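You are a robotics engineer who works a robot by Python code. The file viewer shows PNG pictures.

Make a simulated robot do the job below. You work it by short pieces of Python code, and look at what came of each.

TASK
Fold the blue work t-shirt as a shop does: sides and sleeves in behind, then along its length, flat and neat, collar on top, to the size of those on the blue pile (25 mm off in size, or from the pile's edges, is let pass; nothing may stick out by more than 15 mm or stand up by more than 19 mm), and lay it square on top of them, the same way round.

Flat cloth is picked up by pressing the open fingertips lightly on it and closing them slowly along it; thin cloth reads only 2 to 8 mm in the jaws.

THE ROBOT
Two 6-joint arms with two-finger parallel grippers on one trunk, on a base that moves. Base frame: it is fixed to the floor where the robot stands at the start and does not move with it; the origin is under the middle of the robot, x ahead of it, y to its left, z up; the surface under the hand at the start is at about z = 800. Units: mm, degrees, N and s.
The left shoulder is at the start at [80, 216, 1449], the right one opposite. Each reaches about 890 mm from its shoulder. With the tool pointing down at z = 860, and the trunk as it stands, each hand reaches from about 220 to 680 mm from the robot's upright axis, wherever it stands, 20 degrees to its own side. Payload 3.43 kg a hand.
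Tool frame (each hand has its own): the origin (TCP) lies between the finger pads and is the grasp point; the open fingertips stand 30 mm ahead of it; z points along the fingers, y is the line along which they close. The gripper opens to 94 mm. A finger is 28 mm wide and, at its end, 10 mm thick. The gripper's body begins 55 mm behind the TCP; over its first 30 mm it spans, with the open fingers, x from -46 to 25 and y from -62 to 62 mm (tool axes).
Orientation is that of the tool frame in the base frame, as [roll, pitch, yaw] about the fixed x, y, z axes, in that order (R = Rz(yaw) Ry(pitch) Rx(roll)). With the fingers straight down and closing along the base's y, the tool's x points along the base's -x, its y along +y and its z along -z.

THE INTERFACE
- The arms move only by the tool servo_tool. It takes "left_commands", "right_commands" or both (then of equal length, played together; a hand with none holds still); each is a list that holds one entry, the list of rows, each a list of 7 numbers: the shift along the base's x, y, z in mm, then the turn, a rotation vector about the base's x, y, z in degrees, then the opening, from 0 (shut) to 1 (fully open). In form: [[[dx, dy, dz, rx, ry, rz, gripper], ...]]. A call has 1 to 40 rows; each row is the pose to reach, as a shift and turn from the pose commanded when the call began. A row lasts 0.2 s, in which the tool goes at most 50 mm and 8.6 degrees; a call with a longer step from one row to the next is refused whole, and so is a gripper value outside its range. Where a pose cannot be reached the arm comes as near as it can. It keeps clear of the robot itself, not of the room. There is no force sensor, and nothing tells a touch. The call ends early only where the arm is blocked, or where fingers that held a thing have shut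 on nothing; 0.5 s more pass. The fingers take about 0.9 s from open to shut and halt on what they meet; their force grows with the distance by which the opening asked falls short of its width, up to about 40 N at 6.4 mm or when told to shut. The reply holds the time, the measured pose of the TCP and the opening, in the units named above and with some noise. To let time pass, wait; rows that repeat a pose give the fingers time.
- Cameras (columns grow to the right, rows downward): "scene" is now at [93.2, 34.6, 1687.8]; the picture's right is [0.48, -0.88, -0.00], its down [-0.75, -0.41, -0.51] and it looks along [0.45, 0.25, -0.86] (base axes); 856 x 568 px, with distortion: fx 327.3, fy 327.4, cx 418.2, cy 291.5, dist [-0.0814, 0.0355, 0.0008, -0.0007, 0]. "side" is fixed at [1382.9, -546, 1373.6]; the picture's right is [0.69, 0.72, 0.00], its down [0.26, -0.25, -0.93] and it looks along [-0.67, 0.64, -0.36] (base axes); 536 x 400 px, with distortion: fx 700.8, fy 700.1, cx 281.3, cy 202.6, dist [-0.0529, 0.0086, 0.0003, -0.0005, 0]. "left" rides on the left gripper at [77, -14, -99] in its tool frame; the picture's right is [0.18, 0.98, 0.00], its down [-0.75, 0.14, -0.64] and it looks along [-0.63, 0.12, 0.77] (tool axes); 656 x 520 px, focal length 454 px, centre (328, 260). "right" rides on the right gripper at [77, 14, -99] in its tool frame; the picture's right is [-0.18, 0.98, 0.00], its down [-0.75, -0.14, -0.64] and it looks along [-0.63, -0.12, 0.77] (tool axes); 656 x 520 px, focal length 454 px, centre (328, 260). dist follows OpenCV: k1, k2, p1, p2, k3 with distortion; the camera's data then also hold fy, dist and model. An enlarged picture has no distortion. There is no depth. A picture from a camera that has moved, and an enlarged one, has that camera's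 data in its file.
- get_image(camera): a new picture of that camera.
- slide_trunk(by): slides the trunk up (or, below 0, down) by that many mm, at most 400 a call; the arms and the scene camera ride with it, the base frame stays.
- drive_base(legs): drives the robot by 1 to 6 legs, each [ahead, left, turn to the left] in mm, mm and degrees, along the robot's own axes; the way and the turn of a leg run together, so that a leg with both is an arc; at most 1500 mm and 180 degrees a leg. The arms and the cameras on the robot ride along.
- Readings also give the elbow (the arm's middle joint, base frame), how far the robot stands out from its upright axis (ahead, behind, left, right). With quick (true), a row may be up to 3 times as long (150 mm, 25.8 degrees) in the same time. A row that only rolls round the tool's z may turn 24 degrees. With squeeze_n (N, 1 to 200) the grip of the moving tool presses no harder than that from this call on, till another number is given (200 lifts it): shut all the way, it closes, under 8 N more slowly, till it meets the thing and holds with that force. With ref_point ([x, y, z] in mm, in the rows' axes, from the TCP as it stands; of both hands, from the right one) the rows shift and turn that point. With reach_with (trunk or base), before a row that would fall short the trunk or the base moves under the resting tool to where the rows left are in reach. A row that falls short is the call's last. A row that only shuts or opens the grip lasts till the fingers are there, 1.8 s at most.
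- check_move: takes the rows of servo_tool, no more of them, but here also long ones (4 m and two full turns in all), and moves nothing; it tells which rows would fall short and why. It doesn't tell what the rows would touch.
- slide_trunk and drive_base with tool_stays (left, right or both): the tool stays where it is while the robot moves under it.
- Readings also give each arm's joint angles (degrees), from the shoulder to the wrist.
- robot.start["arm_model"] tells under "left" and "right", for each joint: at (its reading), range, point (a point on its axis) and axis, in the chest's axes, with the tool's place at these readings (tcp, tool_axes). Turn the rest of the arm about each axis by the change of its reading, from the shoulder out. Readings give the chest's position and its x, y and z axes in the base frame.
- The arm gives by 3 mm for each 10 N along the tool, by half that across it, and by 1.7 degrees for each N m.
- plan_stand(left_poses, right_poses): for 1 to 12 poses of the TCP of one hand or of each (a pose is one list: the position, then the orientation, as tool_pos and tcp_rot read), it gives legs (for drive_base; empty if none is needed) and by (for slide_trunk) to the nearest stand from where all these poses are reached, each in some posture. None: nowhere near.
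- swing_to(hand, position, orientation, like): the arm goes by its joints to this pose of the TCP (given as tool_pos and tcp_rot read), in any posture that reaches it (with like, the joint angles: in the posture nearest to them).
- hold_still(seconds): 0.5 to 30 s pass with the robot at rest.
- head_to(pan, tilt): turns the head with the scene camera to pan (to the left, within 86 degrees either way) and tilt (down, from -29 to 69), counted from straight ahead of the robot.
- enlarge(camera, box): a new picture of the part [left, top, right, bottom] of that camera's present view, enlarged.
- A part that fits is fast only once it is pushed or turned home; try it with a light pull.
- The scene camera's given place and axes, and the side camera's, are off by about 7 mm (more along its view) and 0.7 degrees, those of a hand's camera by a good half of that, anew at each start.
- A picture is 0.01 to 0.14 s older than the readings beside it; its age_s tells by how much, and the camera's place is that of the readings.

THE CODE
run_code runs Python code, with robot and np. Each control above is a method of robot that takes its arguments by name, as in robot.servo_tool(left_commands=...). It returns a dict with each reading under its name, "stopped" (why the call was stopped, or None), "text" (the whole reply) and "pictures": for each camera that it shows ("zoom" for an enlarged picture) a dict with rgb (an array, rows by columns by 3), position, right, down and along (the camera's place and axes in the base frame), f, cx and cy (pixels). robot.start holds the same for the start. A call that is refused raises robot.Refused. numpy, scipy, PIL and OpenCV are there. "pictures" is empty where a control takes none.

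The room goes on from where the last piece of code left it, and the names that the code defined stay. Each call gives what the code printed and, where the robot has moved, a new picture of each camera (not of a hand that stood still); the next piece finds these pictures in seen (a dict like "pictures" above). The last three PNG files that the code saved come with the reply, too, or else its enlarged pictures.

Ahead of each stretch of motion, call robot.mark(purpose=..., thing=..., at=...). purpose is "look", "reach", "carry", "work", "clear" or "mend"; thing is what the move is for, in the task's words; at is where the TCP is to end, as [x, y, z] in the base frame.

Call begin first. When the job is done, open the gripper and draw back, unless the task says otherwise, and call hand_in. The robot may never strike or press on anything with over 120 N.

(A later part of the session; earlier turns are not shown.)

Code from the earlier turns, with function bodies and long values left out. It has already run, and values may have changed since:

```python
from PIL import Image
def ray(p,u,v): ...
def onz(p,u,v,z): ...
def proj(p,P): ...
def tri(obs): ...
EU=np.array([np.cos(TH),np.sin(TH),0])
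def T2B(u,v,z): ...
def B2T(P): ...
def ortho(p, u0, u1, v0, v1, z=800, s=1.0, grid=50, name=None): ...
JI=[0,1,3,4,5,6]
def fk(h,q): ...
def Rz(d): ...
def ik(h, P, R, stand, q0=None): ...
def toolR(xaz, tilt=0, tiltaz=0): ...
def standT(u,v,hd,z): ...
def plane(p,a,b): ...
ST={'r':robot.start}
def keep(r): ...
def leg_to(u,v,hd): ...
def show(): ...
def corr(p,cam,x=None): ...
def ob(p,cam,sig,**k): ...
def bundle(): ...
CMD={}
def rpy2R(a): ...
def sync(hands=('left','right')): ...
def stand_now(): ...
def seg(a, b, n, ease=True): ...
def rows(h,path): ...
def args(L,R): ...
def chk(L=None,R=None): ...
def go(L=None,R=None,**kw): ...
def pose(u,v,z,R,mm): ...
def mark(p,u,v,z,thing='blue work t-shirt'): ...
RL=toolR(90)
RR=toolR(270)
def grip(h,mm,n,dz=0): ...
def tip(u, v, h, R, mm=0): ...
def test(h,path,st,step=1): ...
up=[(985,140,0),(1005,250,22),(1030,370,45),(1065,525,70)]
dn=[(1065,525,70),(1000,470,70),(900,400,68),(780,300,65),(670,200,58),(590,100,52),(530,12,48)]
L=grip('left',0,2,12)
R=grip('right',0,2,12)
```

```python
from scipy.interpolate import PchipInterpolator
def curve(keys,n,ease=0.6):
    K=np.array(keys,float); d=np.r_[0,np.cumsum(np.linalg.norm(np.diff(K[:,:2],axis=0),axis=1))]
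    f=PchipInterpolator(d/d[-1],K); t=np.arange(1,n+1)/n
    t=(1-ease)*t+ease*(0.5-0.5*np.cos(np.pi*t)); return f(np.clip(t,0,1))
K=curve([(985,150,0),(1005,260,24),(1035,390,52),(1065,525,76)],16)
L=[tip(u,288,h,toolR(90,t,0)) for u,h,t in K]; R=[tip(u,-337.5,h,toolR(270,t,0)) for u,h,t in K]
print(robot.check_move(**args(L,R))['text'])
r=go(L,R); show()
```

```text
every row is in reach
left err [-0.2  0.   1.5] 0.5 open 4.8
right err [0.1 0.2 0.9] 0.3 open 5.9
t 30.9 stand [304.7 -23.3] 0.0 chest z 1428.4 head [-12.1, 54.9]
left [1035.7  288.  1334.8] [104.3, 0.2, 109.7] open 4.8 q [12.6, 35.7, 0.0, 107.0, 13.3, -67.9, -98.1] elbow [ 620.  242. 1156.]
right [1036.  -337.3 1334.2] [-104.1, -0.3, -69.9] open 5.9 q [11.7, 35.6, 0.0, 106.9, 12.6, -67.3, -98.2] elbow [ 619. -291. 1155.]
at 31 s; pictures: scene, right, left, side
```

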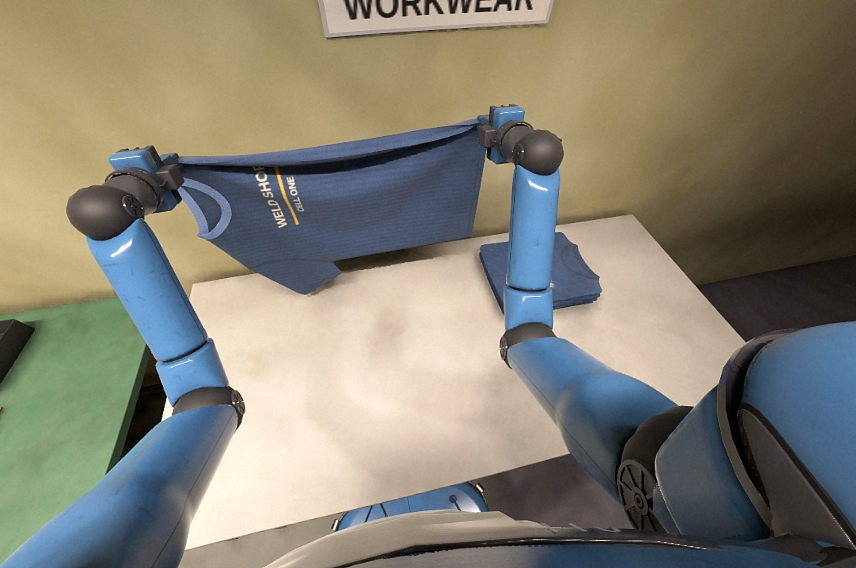

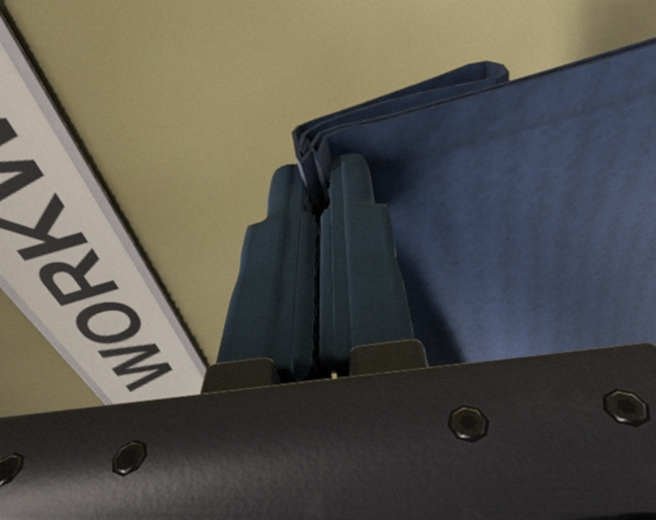

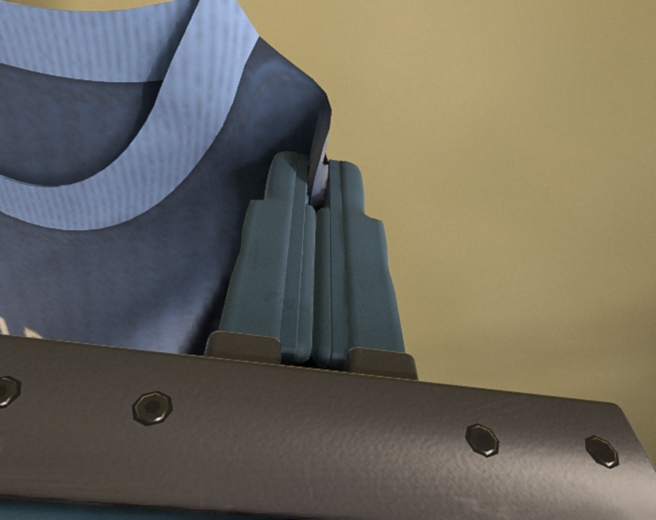

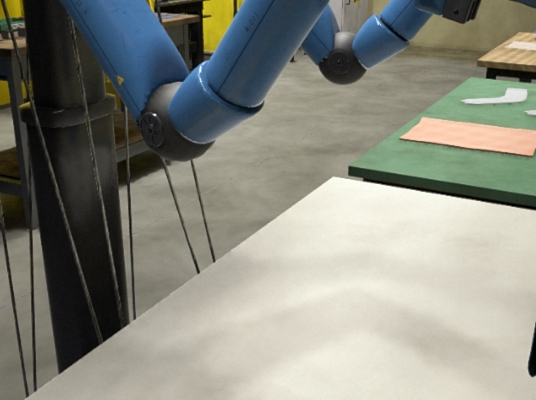

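```python
a=robot.enlarge(camera='scene',box=[160,100,510,310])
p=corr(a['pictures']['zoom'],'scene')
def onu(p,x,y,u):
    o,d=ray(p,x,y); return B2T(o+d*(u-o@EU)/(d@EU))
ps=corr(seen['scene'],'scene')
for uv in [(306,294),(341,270),(334,261),(471,237),(330,143),(330,162)]: print(uv,onu(ps,*uv,1070).round())
```

```text
(306, 294) [1070.  167.  839.]
(341, 270) [1070.   40.  924.]
(334, 261) [1070.   52.  968.]
(471, 237) [1070. -357.  975.]
(330, 143) [1070.  -10. 1318.]
(330, 162) [ 1.070e+03 -1.000e+00  1.276e+03]
at 32 s; pictures: 045_zoom.png
```

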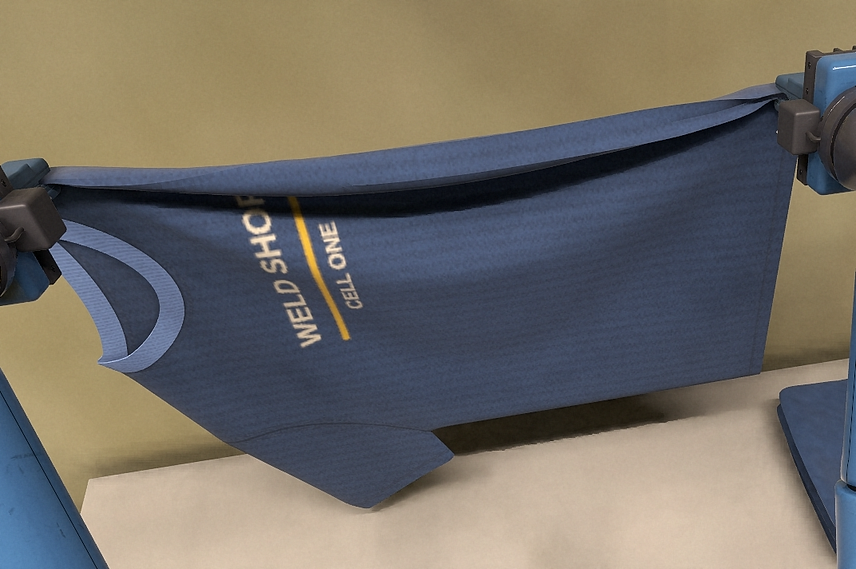

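```python
mark('work',510,288,835)
r=keep(robot.drive_base(legs=[[-195,0,0]],tool_stays='both')); sync(); show()
DN=[(1065,525,76),(1025,487,73),(960,440,68),(900,392,64),(785,297,58),(680,198,54),(595,100,50),(530,12,47)]
KD=curve(DN,34,0.5)
def lay(K):
    return [tip(u,288,h,toolR(90,t,0)) for u,h,t in K],[tip(u,-337.5,h,toolR(270,t,0)) for u,h,t in K]
L,R=lay(KD); chk(L,R)
print(KD[16])
r=go(L[:17],R[:17]); show()
```

```text
t 36.8 stand [111.  -22.1] -0.2 chest z 1428.4 head [-12.1, 55.0]
left [1037.4  287.8 1333.7] [104.0, 0.3, 110.2] open 4.8 q [8.7, 64.9, 0.0, 45.5, 14.2, -35.3, -103.5] elbow [ 530.  241. 1308.]
right [1037.9 -336.9 1332.9] [-104.2, -0.3, -69.9] open 5.9 q [8.2, 65.4, 0.0, 44.4, 14.4, -35.0, -104.3] elbow [ 529. -292. 1311.]
left hand would fall short: row 30, 31, 32, 33, 34 (row 30: the arm would meet the robot's body; short by 11.0 mm and 0.0 degrees; no clear posture reaches the last pose from here; it does with the base 0.0 mm ahead and 100.0 to the left; it does with the tool turned by [-5.0, 14.0, 0.0] degrees about the base axes; with reach_with the robot looks for a place from which the rows are in reach)
right hand would fall short: row 30, 31, 32, 33, 34 (row 30: the arm would meet the robot's body; short by 4.0 mm and 0.0 degrees; no clear posture reaches the last pose from here; it does with the base 0.0 mm ahead and 100.0 to the left; it does with the tool turned by [-10.0, -3.0, -11.0] degrees about the base axes; with reach_with the robot looks for a place from which the rows are in reach)
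[776.74933002 289.69950226  57.64782859]
left err [-1.9 -0.4  1. ] 0.3 open 4.5
right err [-1.9  0.3  1. ] 0.2 open 5.0
t 41.3 stand [110.9 -22.1] -0.2 chest z 1428.5 head [-12.1, 54.9]
left [ 749.5  287.6 1107.8] [122.1, -0.2, 109.9] open 4.5 q [14.3, 11.6, 0.0, 110.2, 13.1, -65.3, -103.4] elbow [ 295.  217. 1081.]
right [ 749.5 -337.2 1107.8] [-122.2, 0.0, -70.1] open 5.0 q [13.7, 11.8, 0.0, 110.0, 12.9, -65.3, -102.9] elbow [ 295. -267. 1081.]
at 41 s; pictures: scene, right, left, side
```

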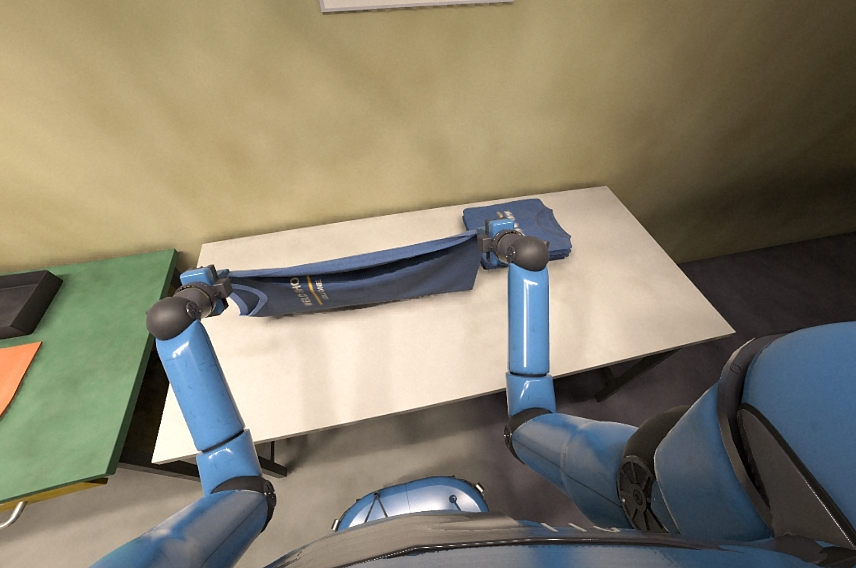

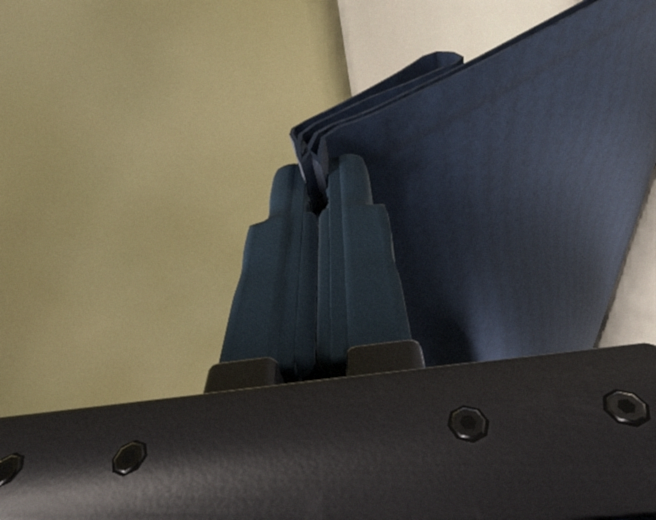

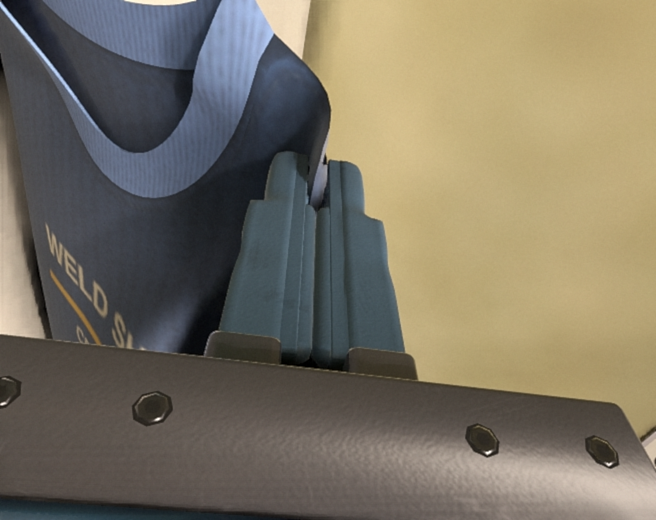

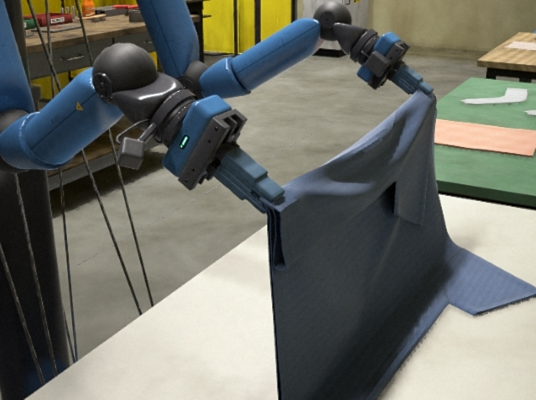

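```python
a=robot.enlarge(camera='side',box=[236,80,536,400])
pd=corr(seen['side'],'side')
for uv in [(472,314),(447,303),(452,241),(384,398)]: print(uv,B2T(onz(pd,*uv,805)).round())
for uend,t in [(530,35),(530,25),(510,25),(510,15),(550,40)]:
    K=curve([(777,290,58),(uend+150,190,50),(uend+65,98,(50+t)/2),(uend,12,t)],14,0.5)
    print(uend,t,robot.check_move(**args(*lay(K)))['text'][:150])
```

```text
(472, 314) [942.  33. 805.]
(447, 303) [897.  50. 805.]
(452, 241) [842. 305. 805.]
(384, 398) [ 888. -241.  805.]
530 35 every row is in reach
530 25 every row is in reach
510 25 every row is in reach
510 15 every row is in reach
550 40 every row is in reach
at 43 s; pictures: scene, side, 050_zoom.png
```

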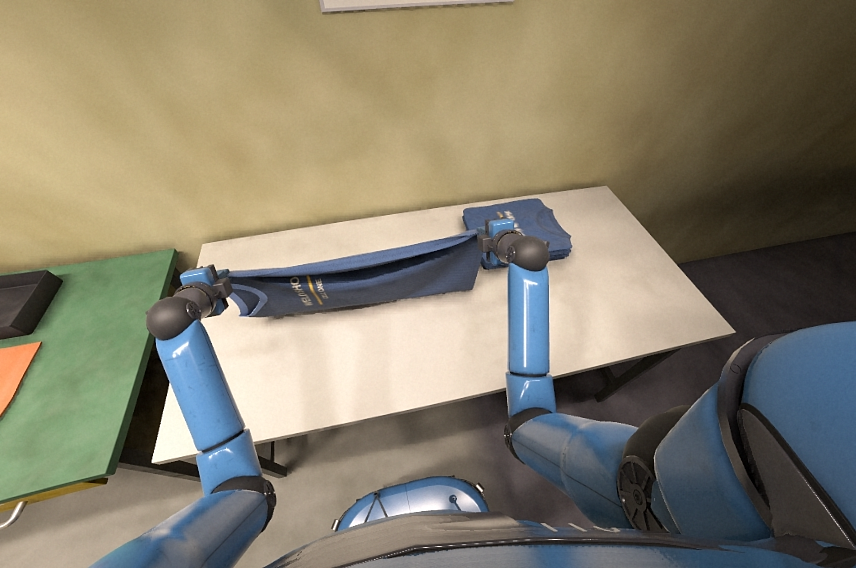

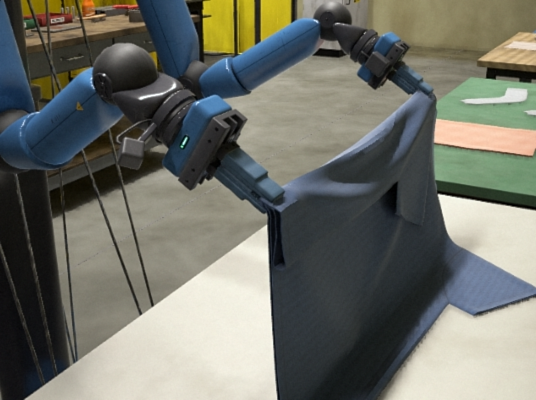

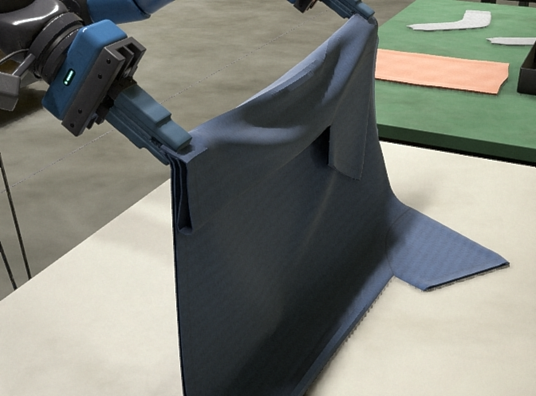

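```python
pz=corr(a['pictures']['zoom'],'side')
for uv in [(190,232),(330,128),(331,163),(362,182),(260,180)]: print(uv,onu(pz,*uv,795).round())
KD=curve([(777,290,58),(675,195,48),(590,102,39),(526,14,34)],18,0.5)
L,R=lay(KD); chk(L,R); print(KD[13])
r=go(L[:14],R[:14]); show()
a=robot.enlarge(camera='side',box=[100,130,460,400])
```

```text
(190, 232) [ 795. -355. 1024.]
(330, 128) [795.  61. 995.]
(331, 163) [795.  77. 939.]
(362, 182) [795. 254. 844.]
(260, 180) [ 795. -185. 1012.]
every row is in reach
[562.28022725  66.24144831  36.63667622]
left err [-1.8 -0.3  0.6] 0.2 open 4.5
right err [-1.8  0.2  0.8] 0.2 open 4.8
t 46.1 stand [110.9 -22.1] -0.2 chest z 1428.5 head [-12.1, 54.9]
left [542.6 287.7 891.9] [143.4, -0.2, 109.9] open 4.5 q [23.0, -16.8, 0.0, 110.9, 15.3, -60.6, -116.5] elbow [ 126.  164. 1071.]
right [ 542.6 -337.3  892.1] [-143.3, -0.1, -69.8] open 4.8 q [22.4, -16.7, 0.0, 110.8, 15.3, -60.5, -116.3] elbow [ 125. -215. 1071.]
at 46 s; pictures: scene, right, left, side, 059_zoom.png
```

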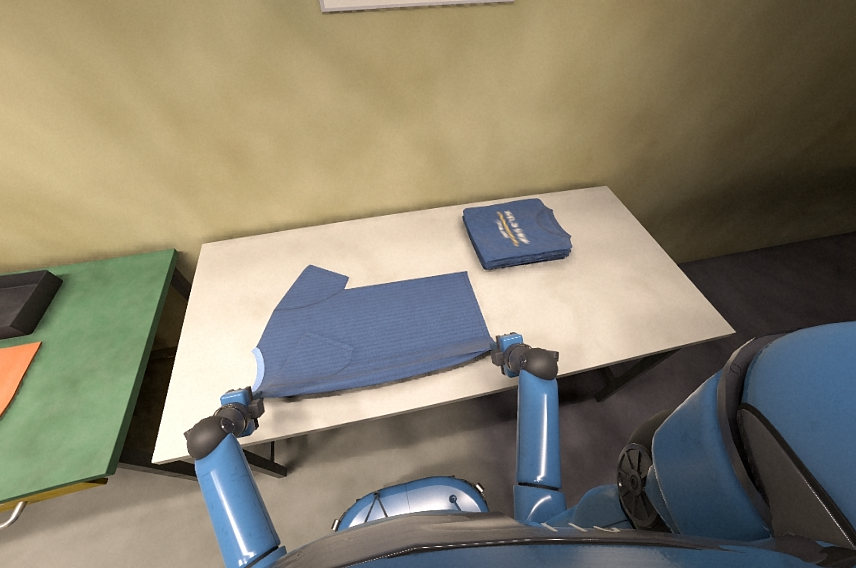

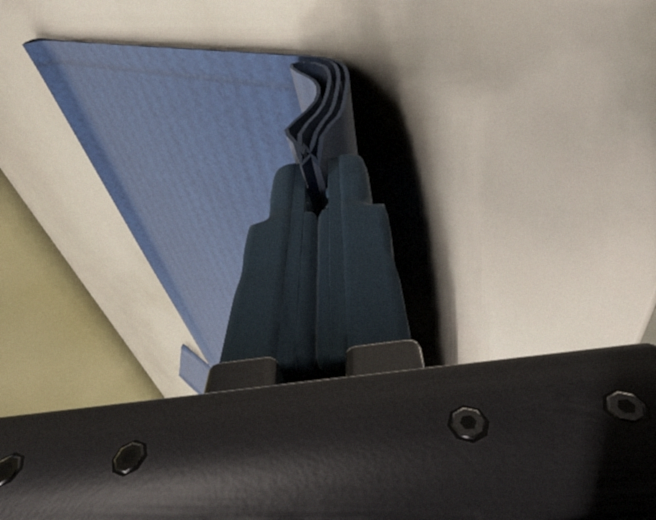

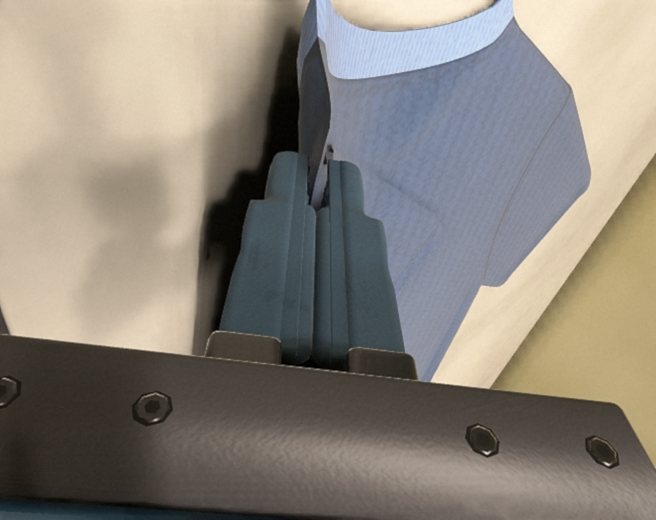

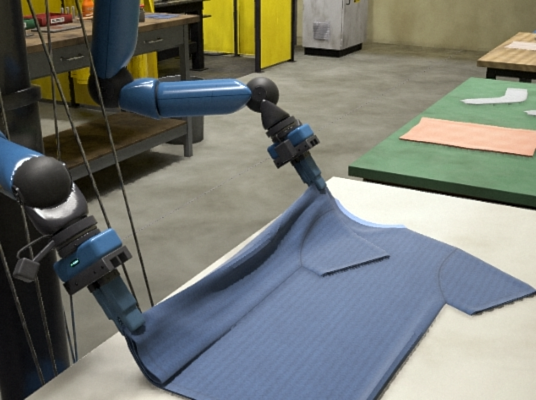

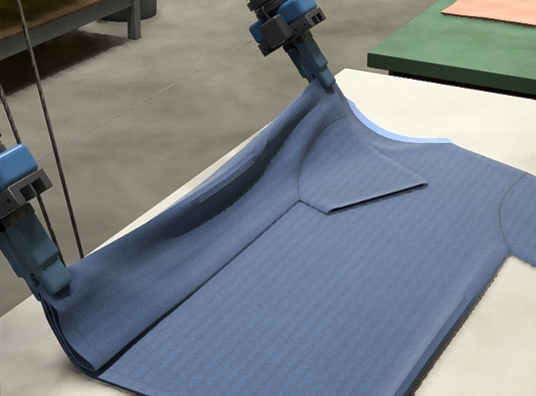

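```python
KD=curve([(562,66,36.6),(538,36,35),(520,12,34)],7,0.5)
L,R=lay(KD); chk(L,R)
r=go(L,R); show()
a=robot.enlarge(camera='side',box=[60,130,420,400])
b=robot.enlarge(camera='scene',box=[210,240,530,450])
```

```text
left hand would fall short: row 7 (row 7: the arm would meet the robot's body; short by 6.0 mm and 0.0 degrees; the last pose is in reach with the trunk moved by 50.0 mm; with reach_with the robot looks for a place from which the rows are in reach)
left err [1.7 0.2 5.7] 0.6 open 4.5
right err [-1.7  0.1  1.5] 0.4 open 4.8
t 48.5 stand [110.9 -22.1] -0.2 chest z 1428.5 head [-12.1, 54.9]
left [504.9 288.2 843.6] [145.5, -0.2, 109.8] open 4.5 q [26.3, -20.4, 0.0, 105.6, 17.7, -54.8, -122.7] elbow [ 108.  150. 1076.]
right [ 501.6 -337.4  839.4] [-145.7, 0.2, -69.8] open 4.8 q [26.1, -20.5, 0.0, 105.0, 18.2, -54.5, -123.0] elbow [ 106. -200. 1076.]
at 48 s; pictures: scene, right, left, side, 063_zoom.png, 064_zoom.png
```

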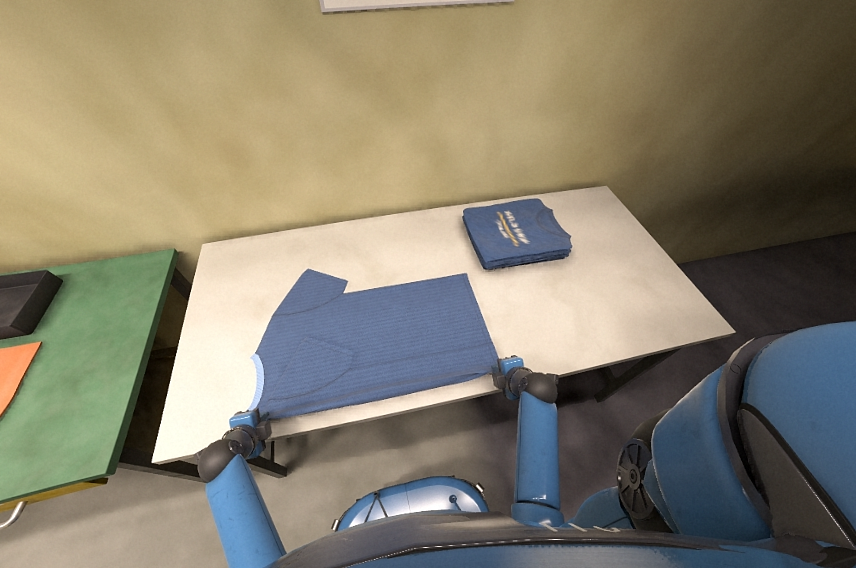

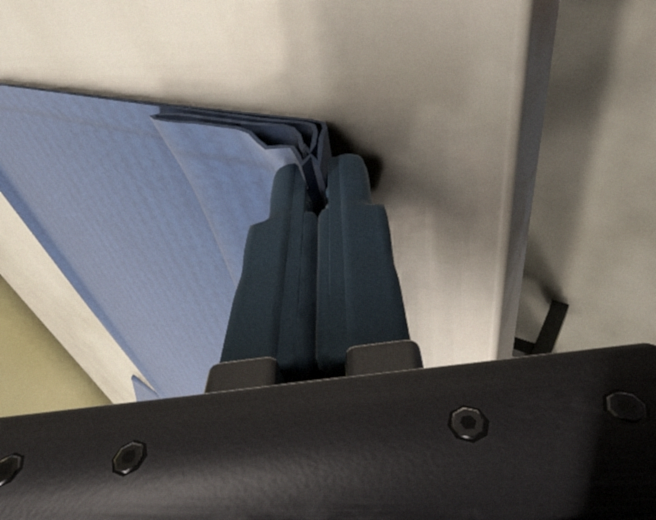

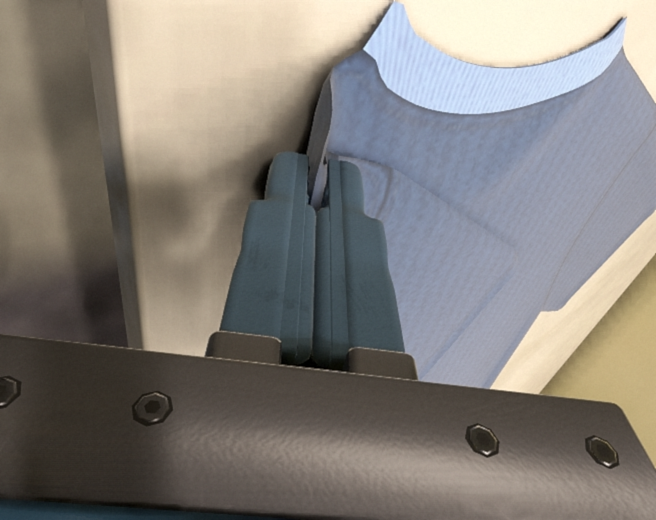

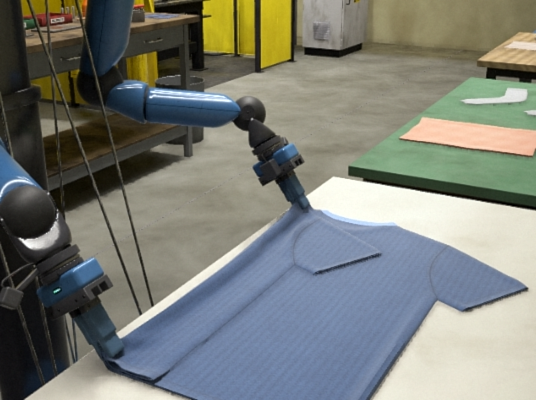

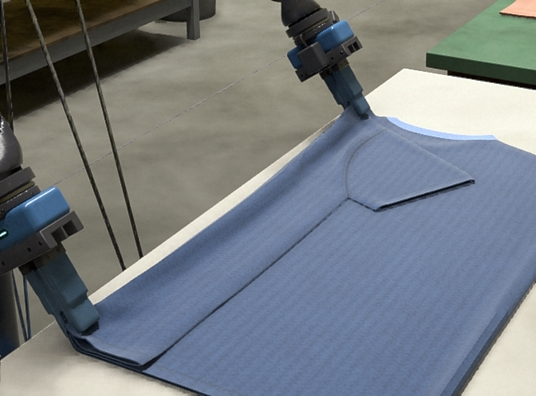

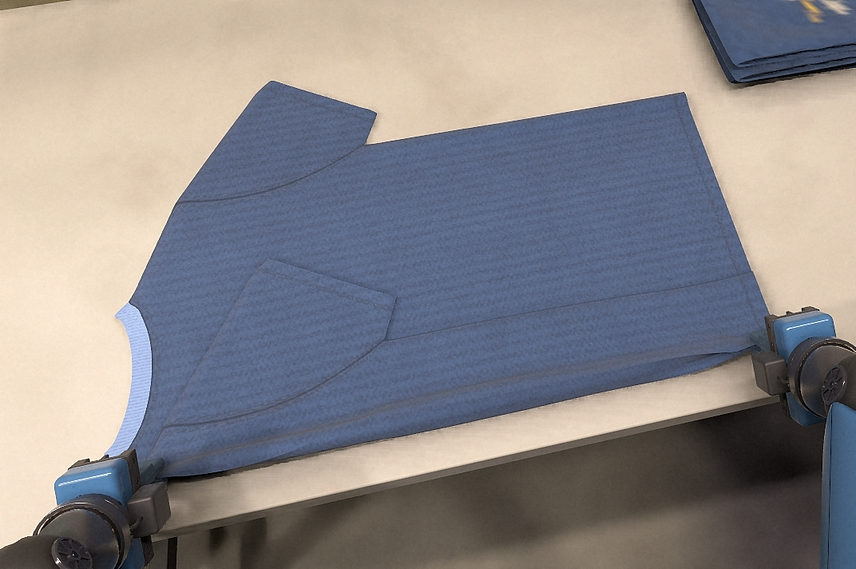

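```python
sync()
mark('clear',520,288,930)
def rel(v,xaz,h0):
    ks=[(520,h0+2,34,16),(519,h0+5,33,30),(512,h0+14,29,38),(505,h0+28,24,44),(505,55,17,50),(515,85,9,56),(535,110,3,60),(555,120,0,60)]
    return [tip(u,v,h,toolR(xaz,t,0),g) for u,h,t,g in ks]
L=rel(288,90,16); R=rel(-337.5,270,13)
L=L[:2]+L[1:]; R=R[:2]+R[1:]
c=robot.check_move(**args(L,R))['text']; print(c)
if 'every row' in c:
    r=go(L,R); show()
    a=robot.enlarge(camera='side',box=[60,130,536,400])
    b=robot.enlarge(camera='scene',box=[210,240,530,450])
    ortho(corr(b['pictures']['zoom'],'scene'),430,1100,-450,450,807,1.3,50,'o1.png')
```

```text
every row is in reach
left err [ 0.4  0.1 -0.2] 0.3 open 59.6
right err [ 1.2 -0.3 -1.6] 0.3 open 59.6
t 51.4 stand [110.9 -22.1] -0.2 chest z 1428.4 head [-12.1, 54.9]
left [555.4 288.1 950.8] [-179.8, 0.0, 110.2] open 59.6 q [15.2, 5.4, 0.0, 106.7, 0.0, -112.3, -104.8] elbow [ 258.  208. 1071.]
right [ 556.2 -337.8  949.4] [179.8, -0.1, -70.2] open 59.6 q [14.5, 5.6, 0.0, 106.2, -0.2, -111.9, -104.5] elbow [ 258. -259. 1072.]
at 51 s; pictures: scene, right, left, side, o1.png
```

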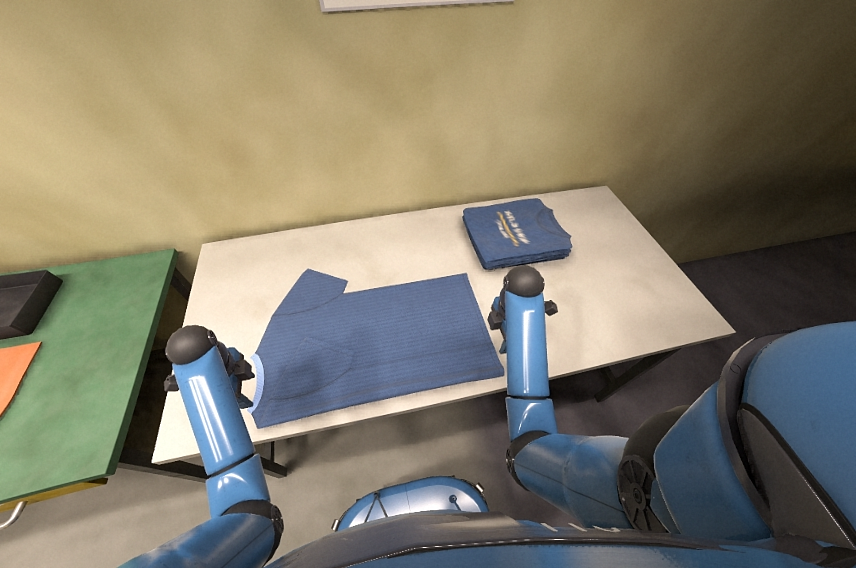

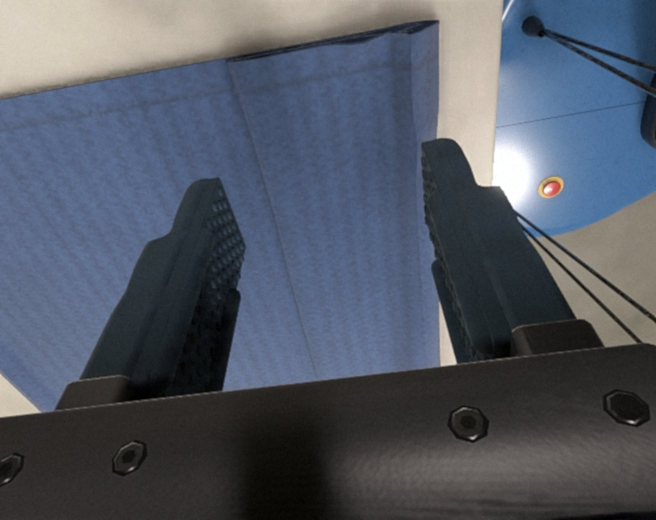

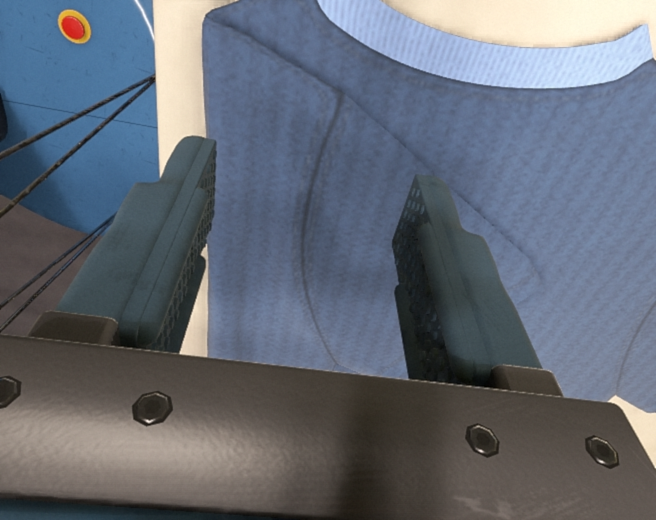

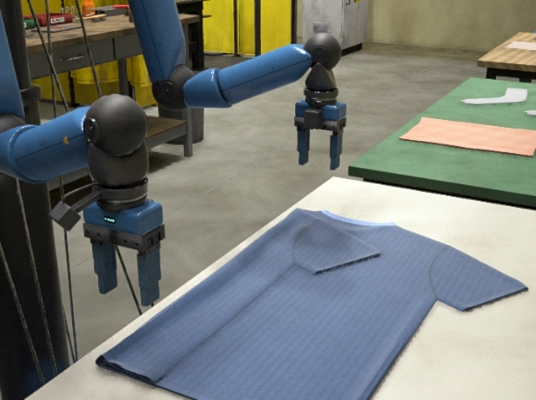

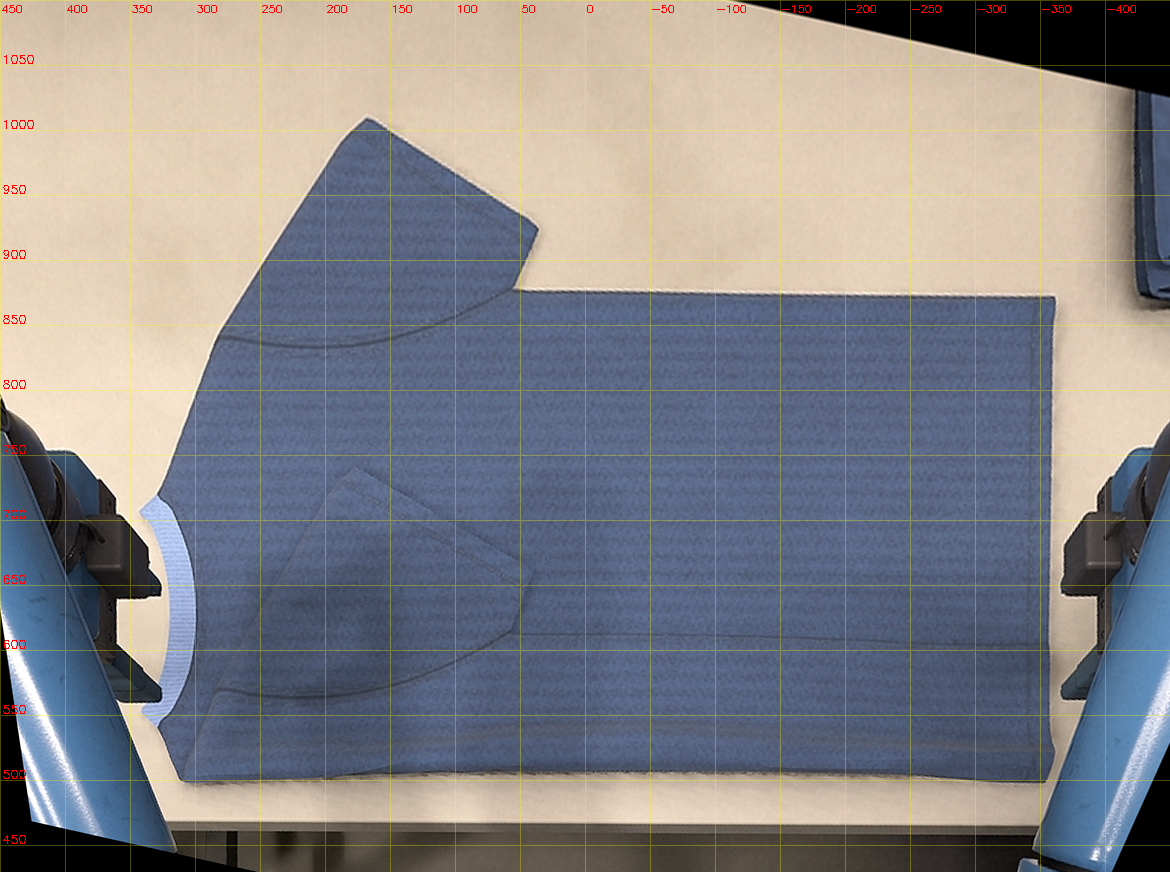

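```python
S4=dict(seen)
a=robot.enlarge(camera='side',box=[85,310,205,400])
b=robot.enlarge(camera='right',box=[210,0,460,120])
pr=corr(S4['right'],'right'); pd=corr(S4['side'],'side'); pl=corr(S4['left'],'left'); ps=corr(S4['scene'],'scene')
print(tri([(pr,438,21),(pd,97,361)]),B2T(tri([(pr,438,21),(pd,97,361)])[0]))
print(B2T(tri([(pr,227,60),(pd,156,381)])[0]))
print('left cam fold',[B2T(onz(pl,*uv,808)).round() for uv in [(203,25),(207,300),(643,25)]])
print('side',[B2T(onz(pd,*uv,805)).round() for uv in [(528,289),(462,310),(437,300),(372,398)]])
```

```text
(array([ 589.47430668, -161.74872872,  809.02587896]), [2.4, 2.4]) [ 498.60333275 -353.60617366  809.02587896]
[ 602.75172166 -355.37190797  809.85817367]
left cam fold [array([497., 302., 808.]), array([503., 113., 808.]), array([705., 342., 808.])]
side [array([1010.,  163.,  805.]), array([925.,  38., 805.]), array([879.,  53., 805.]), array([ 874., -248.,  805.])]
at 51 s; pictures: 071_zoom.png, 072_zoom.png
```

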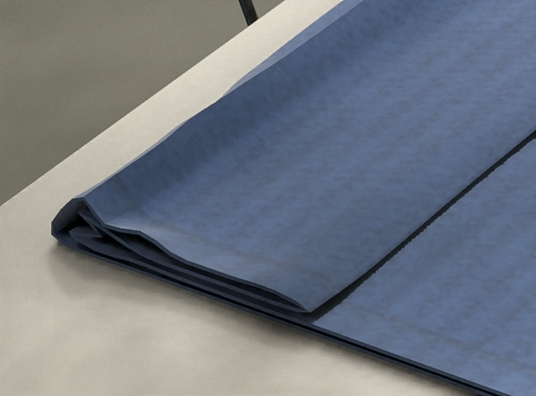

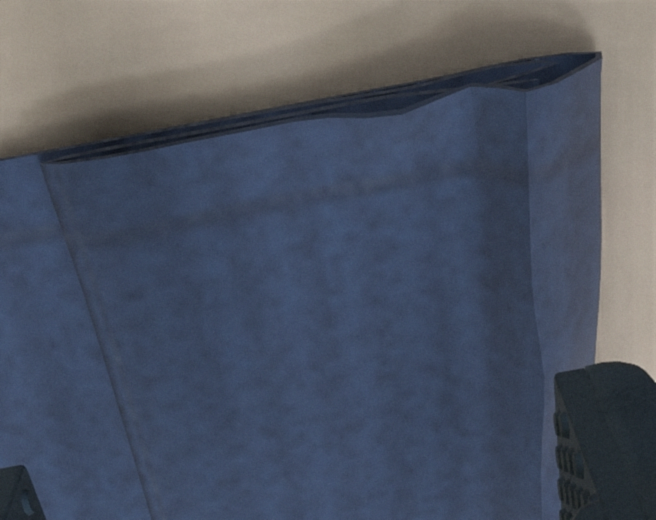

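```python
def arc2(m,end,h_end,n,tilt_end,r0=9):
    # involute-like swing of the pinched point from m (flat) to end
    out=[]; ax=(m+end)/2+ 14
    Ra=m-ax; Rb=ax-end
    for i in range(1,n+1):
        t=i/n; t=0.4*t+0.6*(0.5-0.5*np.cos(np.pi*t)); th=np.pi*t
        Rr=Ra+(Rb-Ra)*t
        out.append((ax+Rr*np.cos(th),2+(h_end-2)*t+0.88*Rr*np.sin(th),tilt_end*np.clip((t-0.15)/0.8,0,1)))
    return out
AL=arc2(957.5,598,24,10,38); AR=arc2(823.5,724,20,10,38)
st=standT(295,-45,0,1320)
test('left',[tip(977,166,0,toolR(90))]+[tip(u,166,h,toolR(90,t,0)) for u,h,t in AL],st)
test('right',[tip(843,-340,0,toolR(270))]+[tip(u,-340,h,toolR(270,t,0)) for u,h,t in AR],st,2)
```

```text
left [977. 166. 831.] e 0 q [  0  47  39   0 -85 -90] elbow(rel) [ 368  213 1098]
left [957. 166. 859.] e 0 q [  0  40  56   0 -96 -90] elbow(rel) [ 342  214 1067]
left [946. 166. 898.] e 0 q [   0   38   66    0 -105  -90] elbow(rel) [ 334  214 1060]
left [914. 166. 943.] e 0 q [   0   32   85    0 -113  -90] elbow(rel) [ 304  214 1033]
left [858. 166. 982.] e 18 q [  -1   22  108    0 -115  -89] elbow(rel) [248 214 997]
left [ 783.  166. 1001.] e 25 q [  -1    9  129    0 -115  -89] elbow(rel) [171 214 968]
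left [706. 166. 992.] e 7 q [  -1   -4  144    0 -115  -89] elbow(rel) [ 92 215 956]
left [643. 166. 960.] e 19 q [  -2  -20  147   -1 -100  -89] elbow(rel) [ -9 218 967]
left [603. 166. 917.] e 8 q [ -2 -39 147  -1 -74 -88] elbow(rel) [-117  224 1014]
left [584. 166. 876.] e 0 q [ -3 -46 142  -2 -58 -86] elbow(rel) [-156  229 1042]
left [580. 166. 849.] e 0 q [ -3 -47 137  -3 -52 -86] elbow(rel) [-159  230 1045]
right [ 843. -340.  831.] e 0 q [  10   20   85    0 -105 -100] elbow(rel) [ 236 -242  992]
right [ 824. -340.  850.] e 0 q [  10   17   92    0 -109 -100] elbow(rel) [ 221 -241  985]
right [ 801. -340.  876.] e 0 q [  12   10  107    2 -106 -101] elbow(rel) [ 175 -235  969]
right [ 754. -340.  885.] e 0 q [  15   -4  122    6  -96 -103] elbow(rel) [  92 -219  956]
right [ 717. -340.  865.] e 0 q [  19  -17  127   11  -78 -108] elbow(rel) [  13 -193  963]
right [ 706. -340.  845.] e 0 q [  21  -21  125   14  -68 -112] elbow(rel) [ -12 -180  969]
at 51 s; pictures: none, as the robot has not moved
```

```python
def worst(h,path,st):
    q=ST['r'][h+'_joint angles']; w=0; m6=0; m4=(999,0); C=Rz(st[2]); c=np.array([st[0],st[1],0]); ey=999; ez=9999
    for P,R,g in path:
        q,e,el,_=ik(h,P,R,st,q); w=max(w,e); m6=max(m6,abs(q[5])); m4=(min(m4[0],q[3]),max(m4[1],q[3]))
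        l=C.T@(el-c); ez=min(ez,el[2])
        if l[0]<60: ey=min(ey,abs(l[1]))
    return round(w),round(m6),(round(m4[0]),round(m4[1])),round(ey),round(ez)
def arc2(m,end,h_end,n,tilt_end,hs=0.88,t1=0.55):
    out=[]; ax=(m+end)/2+ 14
    Ra=m-ax; Rb=ax-end
    for i in range(1,n+1):
        t=i/n; t=0.4*t+0.6*(0.5-0.5*np.cos(np.pi*t)); th=np.pi*t
        Rr=Ra+(Rb-Ra)*t
        out.append((ax+Rr*np.cos(th),2+(h_end-2)*t+hs*Rr*np.sin(th),tilt_end*np.clip((t-0.03)/t1,0,1)))
    return out
for ua,zc in [(295,1350),(280,1320),(265,1290),(250,1250),(300,1360)]:
  for te,t1 in [(35,.45),(45,.5)]:
    AL=arc2(957.5,598,24,10,te,0.82,t1); AR=arc2(823.5,724,20,10,te,.88,.8)
    st=standT(ua,-45,0,zc)
    print(ua,zc,te,worst('left',[tip(977,166,0,toolR(90))]+[tip(u,166,h,toolR(90,t,0)) for u,h,t in AL],st),
      worst('right',[tip(843,-340,0,toolR(270))]+[tip(u,-340,h,toolR(270,t,0)) for u,h,t in AR[::3]],st))
```

```text
295 1350 35 (0, 99, (26, 146), 217, 986) (0, 102, (80, 122), 184, 990)
295 1350 45 (0, 96, (26, 144), 216, 987) (0, 101, (80, 122), 168, 990)
280 1320 35 (8, 103, (25, 147), 216, 958) (0, 106, (81, 124), 192, 957)
280 1320 45 (4, 100, (25, 147), 218, 956) (0, 105, (81, 125), 176, 962)
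265 1290 35 (20, 107, (22, 147), 218, 926) (0, 109, (81, 126), 200, 926)
265 1290 45 (21, 103, (22, 147), 217, 929) (0, 109, (81, 128), 185, 928)
250 1250 35 (37, 115, (22, 147), 219, 886) (0, 114, (82, 129), 209, 887)
250 1250 45 (42, 108, (22, 147), 219, 886) (0, 114, (82, 131), 195, 886)
300 1360 35 (0, 98, (25, 145), 218, 996) (0, 100, (79, 121), 182, 1001)
300 1360 45 (0, 95, (25, 143), 216, 998) (0, 100, (79, 121), 166, 999)
at 51 s; pictures: none, as the robot has not moved
```

```python
mark('reach',977,166,831)
r=keep(robot.drive_base(legs=[leg_to(294,-45,0)])); sync()
L=seg(CMD['left'],pose(977,166,955,RL,44),9); R=seg(CMD['right'],pose(843,-340,955,RR,44),9)
c=robot.check_move(**args(L,R))['text']; print(c)
if 'every row' in c:
    r=go(L,R); r=keep(robot.slide_trunk(by=-80)); sync()
show()
```

```text
every row is in reach
left err [ 1.1  0.4 -0.7] 0.1 open 43.7
right err [-0.1  0.4 -0.3] 0.2 open 43.7
t 58.8 stand [287.7 -49.3] 0.0 chest z 1348.3 head [-12.1, 54.9]
left [978.2 166.6 875.2] [180.0, 0.0, 110.1] open 43.7 q [-0.1, 47.0, 0.0, 41.1, 0.0, -88.1, -89.9] elbow [ 662.  167. 1128.]
right [ 843.4 -340.1  876.2] [-179.9, 0.1, -70.0] open 43.7 q [9.2, 20.8, 0.0, 86.5, 0.2, -107.2, -99.2] elbow [ 533. -290. 1023.]
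at 59 s; pictures: scene, right, left, side
```

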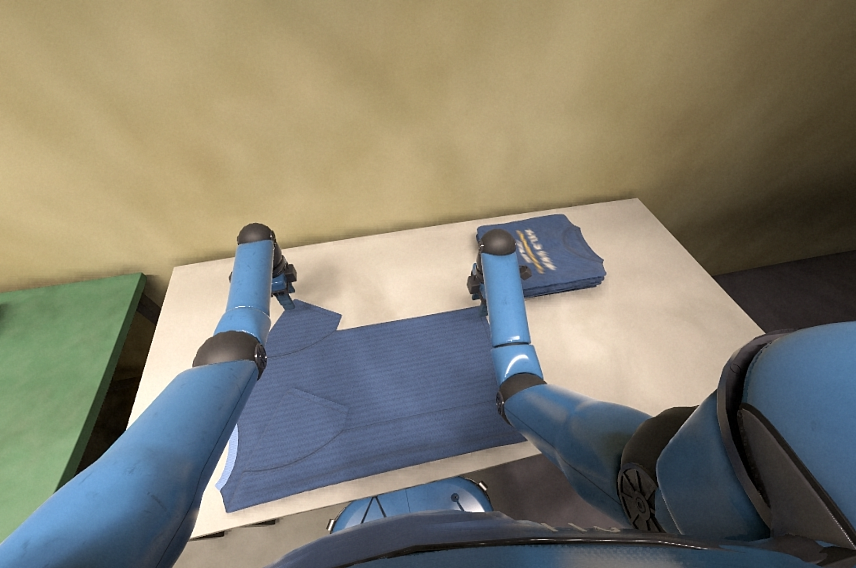

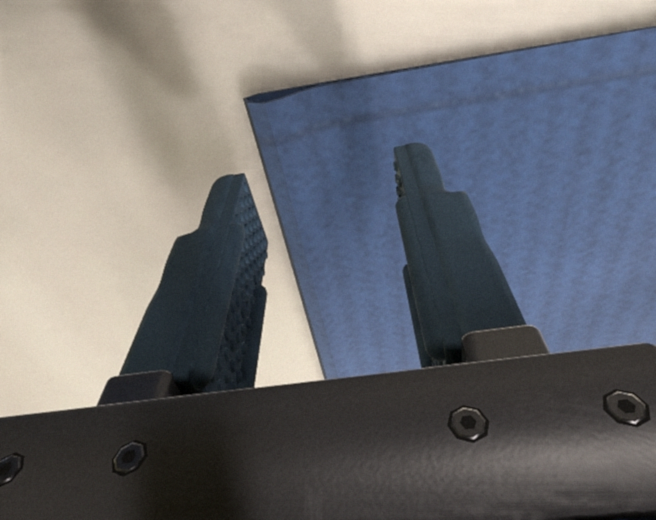

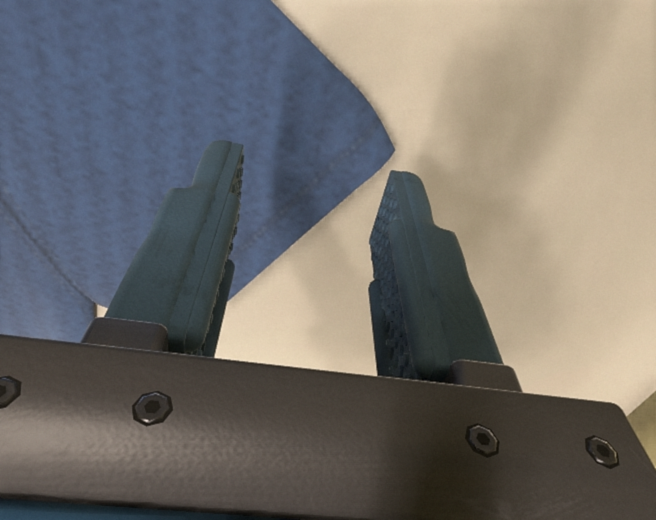

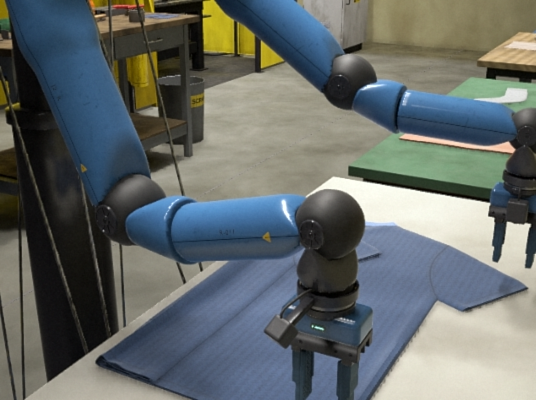

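```python
pl=corr(seen['left'],'left'); pr=corr(seen['right'],'right')
a=ortho(pl,900,1050,80,240,805,3,20); b=ortho(pr,780,930,-400,-240,806,3,20)
Image.fromarray(np.hstack([a,b])).save('o1.png')
print(B2T(onz(pl,395,150,805)),B2T(onz(pr,245,98,806)))
L=seg(CMD['left'],pose(976,166,831,RL,44),5); R=seg(CMD['right'],pose(843,-340,831,RR,44),5); chk(L,R)
print(ik('left',T2B(976,166,831),RL,stand_now())[:2])
```

```text
[1010.84615739  167.45271126  805.        ] [ 868.68531615 -361.74047733  806.        ]
every row is in reach
(array([-1.12190876e-01,  5.12969873e+01,  0.00000000e+00,  2.42739185e+01,
        9.62933853e-03, -7.55835647e+01, -8.98818676e+01]), 6.603025563262451e-13)
at 59 s; pictures: scene, side, o1.png
```

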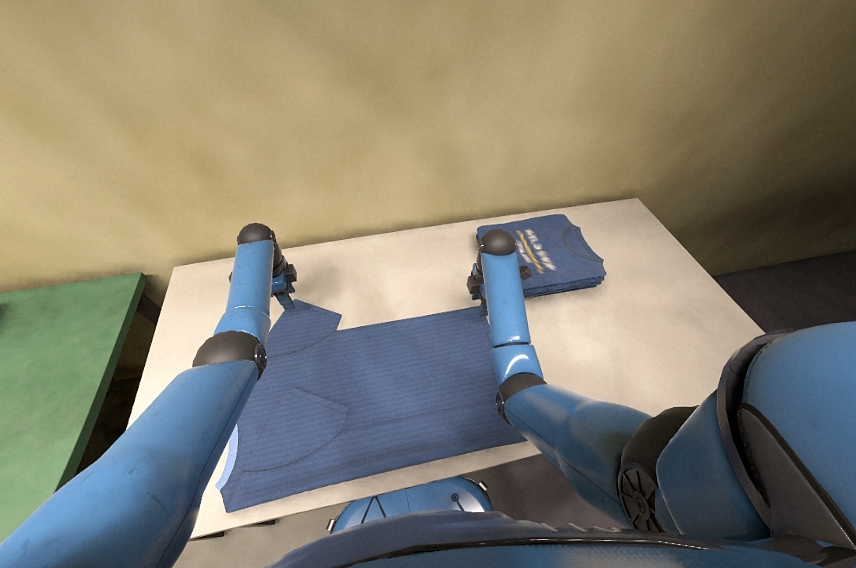

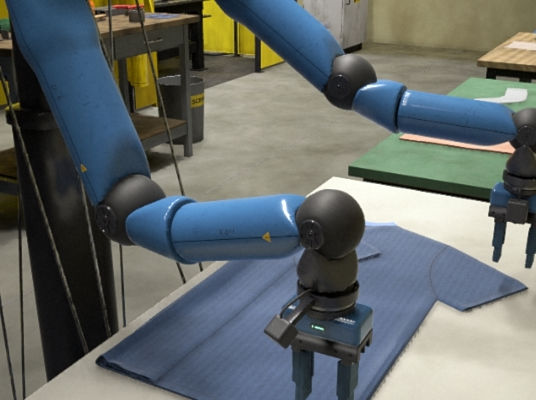

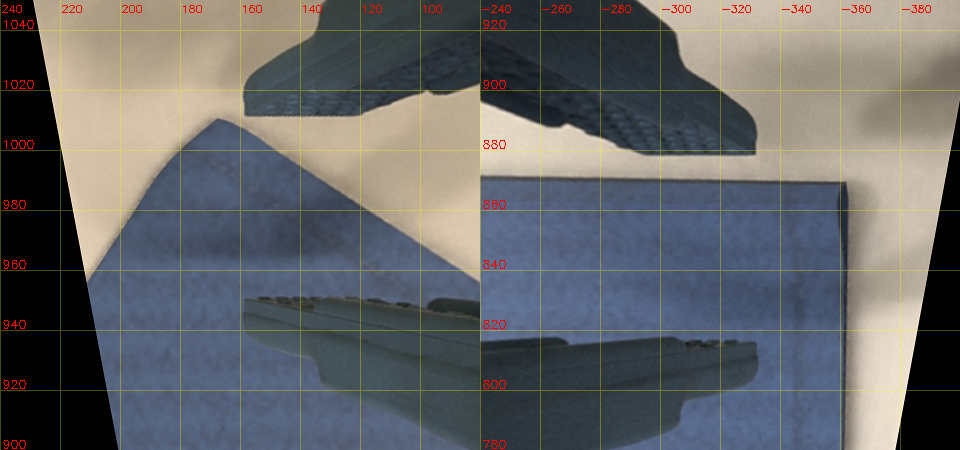

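```python
L=seg(CMD['left'],pose(978,165,838,RL,44),3,False); L+=seg(L[-1],pose(978,165,830.5,RL,44),3,False)
R=seg(CMD['right'],pose(840,-342,838,RR,44),3,False); R+=seg(R[-1],pose(840,-342,830.7,RR,44),3,False)
r=go(L,R)
ez=[r[h+'_tool_pos'][2]-CMD[h][0][2] for h in ('left','right')]
if min(ez)>0.6:
    mark('work',958,165,831)
    L=seg(CMD['left'],pose(958.5,165,830.5,RL,5),10,False); R=seg(CMD['right'],pose(820.5,-342,830.7,RR,5),10,False)
    L.append([L[-1][0],RL,0]); R.append([R[-1][0],RR,0])
    r=go(L,R)
show()
```

```text
left err [-0.4 -0.6  2. ] 0.2 open 43.7
right err [-0.5 -0.1  1.8] 0.3 open 43.7
left err [-0.1 -0.1  2.1] 0.1 open 3.6
right err [0.3 0.3 2. ] 0.3 open 3.4
t 63.3 stand [287.6 -49.2] 0.0 chest z 1348.3 head [-12.1, 54.9]
left [958.4 164.9 832.6] [179.9, 0.0, 110.0] open 3.6 q [-0.2, 43.3, 0.0, 40.3, 0.0, -83.5, -89.8] elbow [ 647.  166. 1110.]
right [ 820.8 -341.7  832.7] [-179.8, -0.2, -69.9] open 3.4 q [9.7, 16.2, 0.0, 85.2, -0.2, -101.3, -99.9] elbow [ 506. -287. 1011.]
at 63 s; pictures: scene, right, left, side
```

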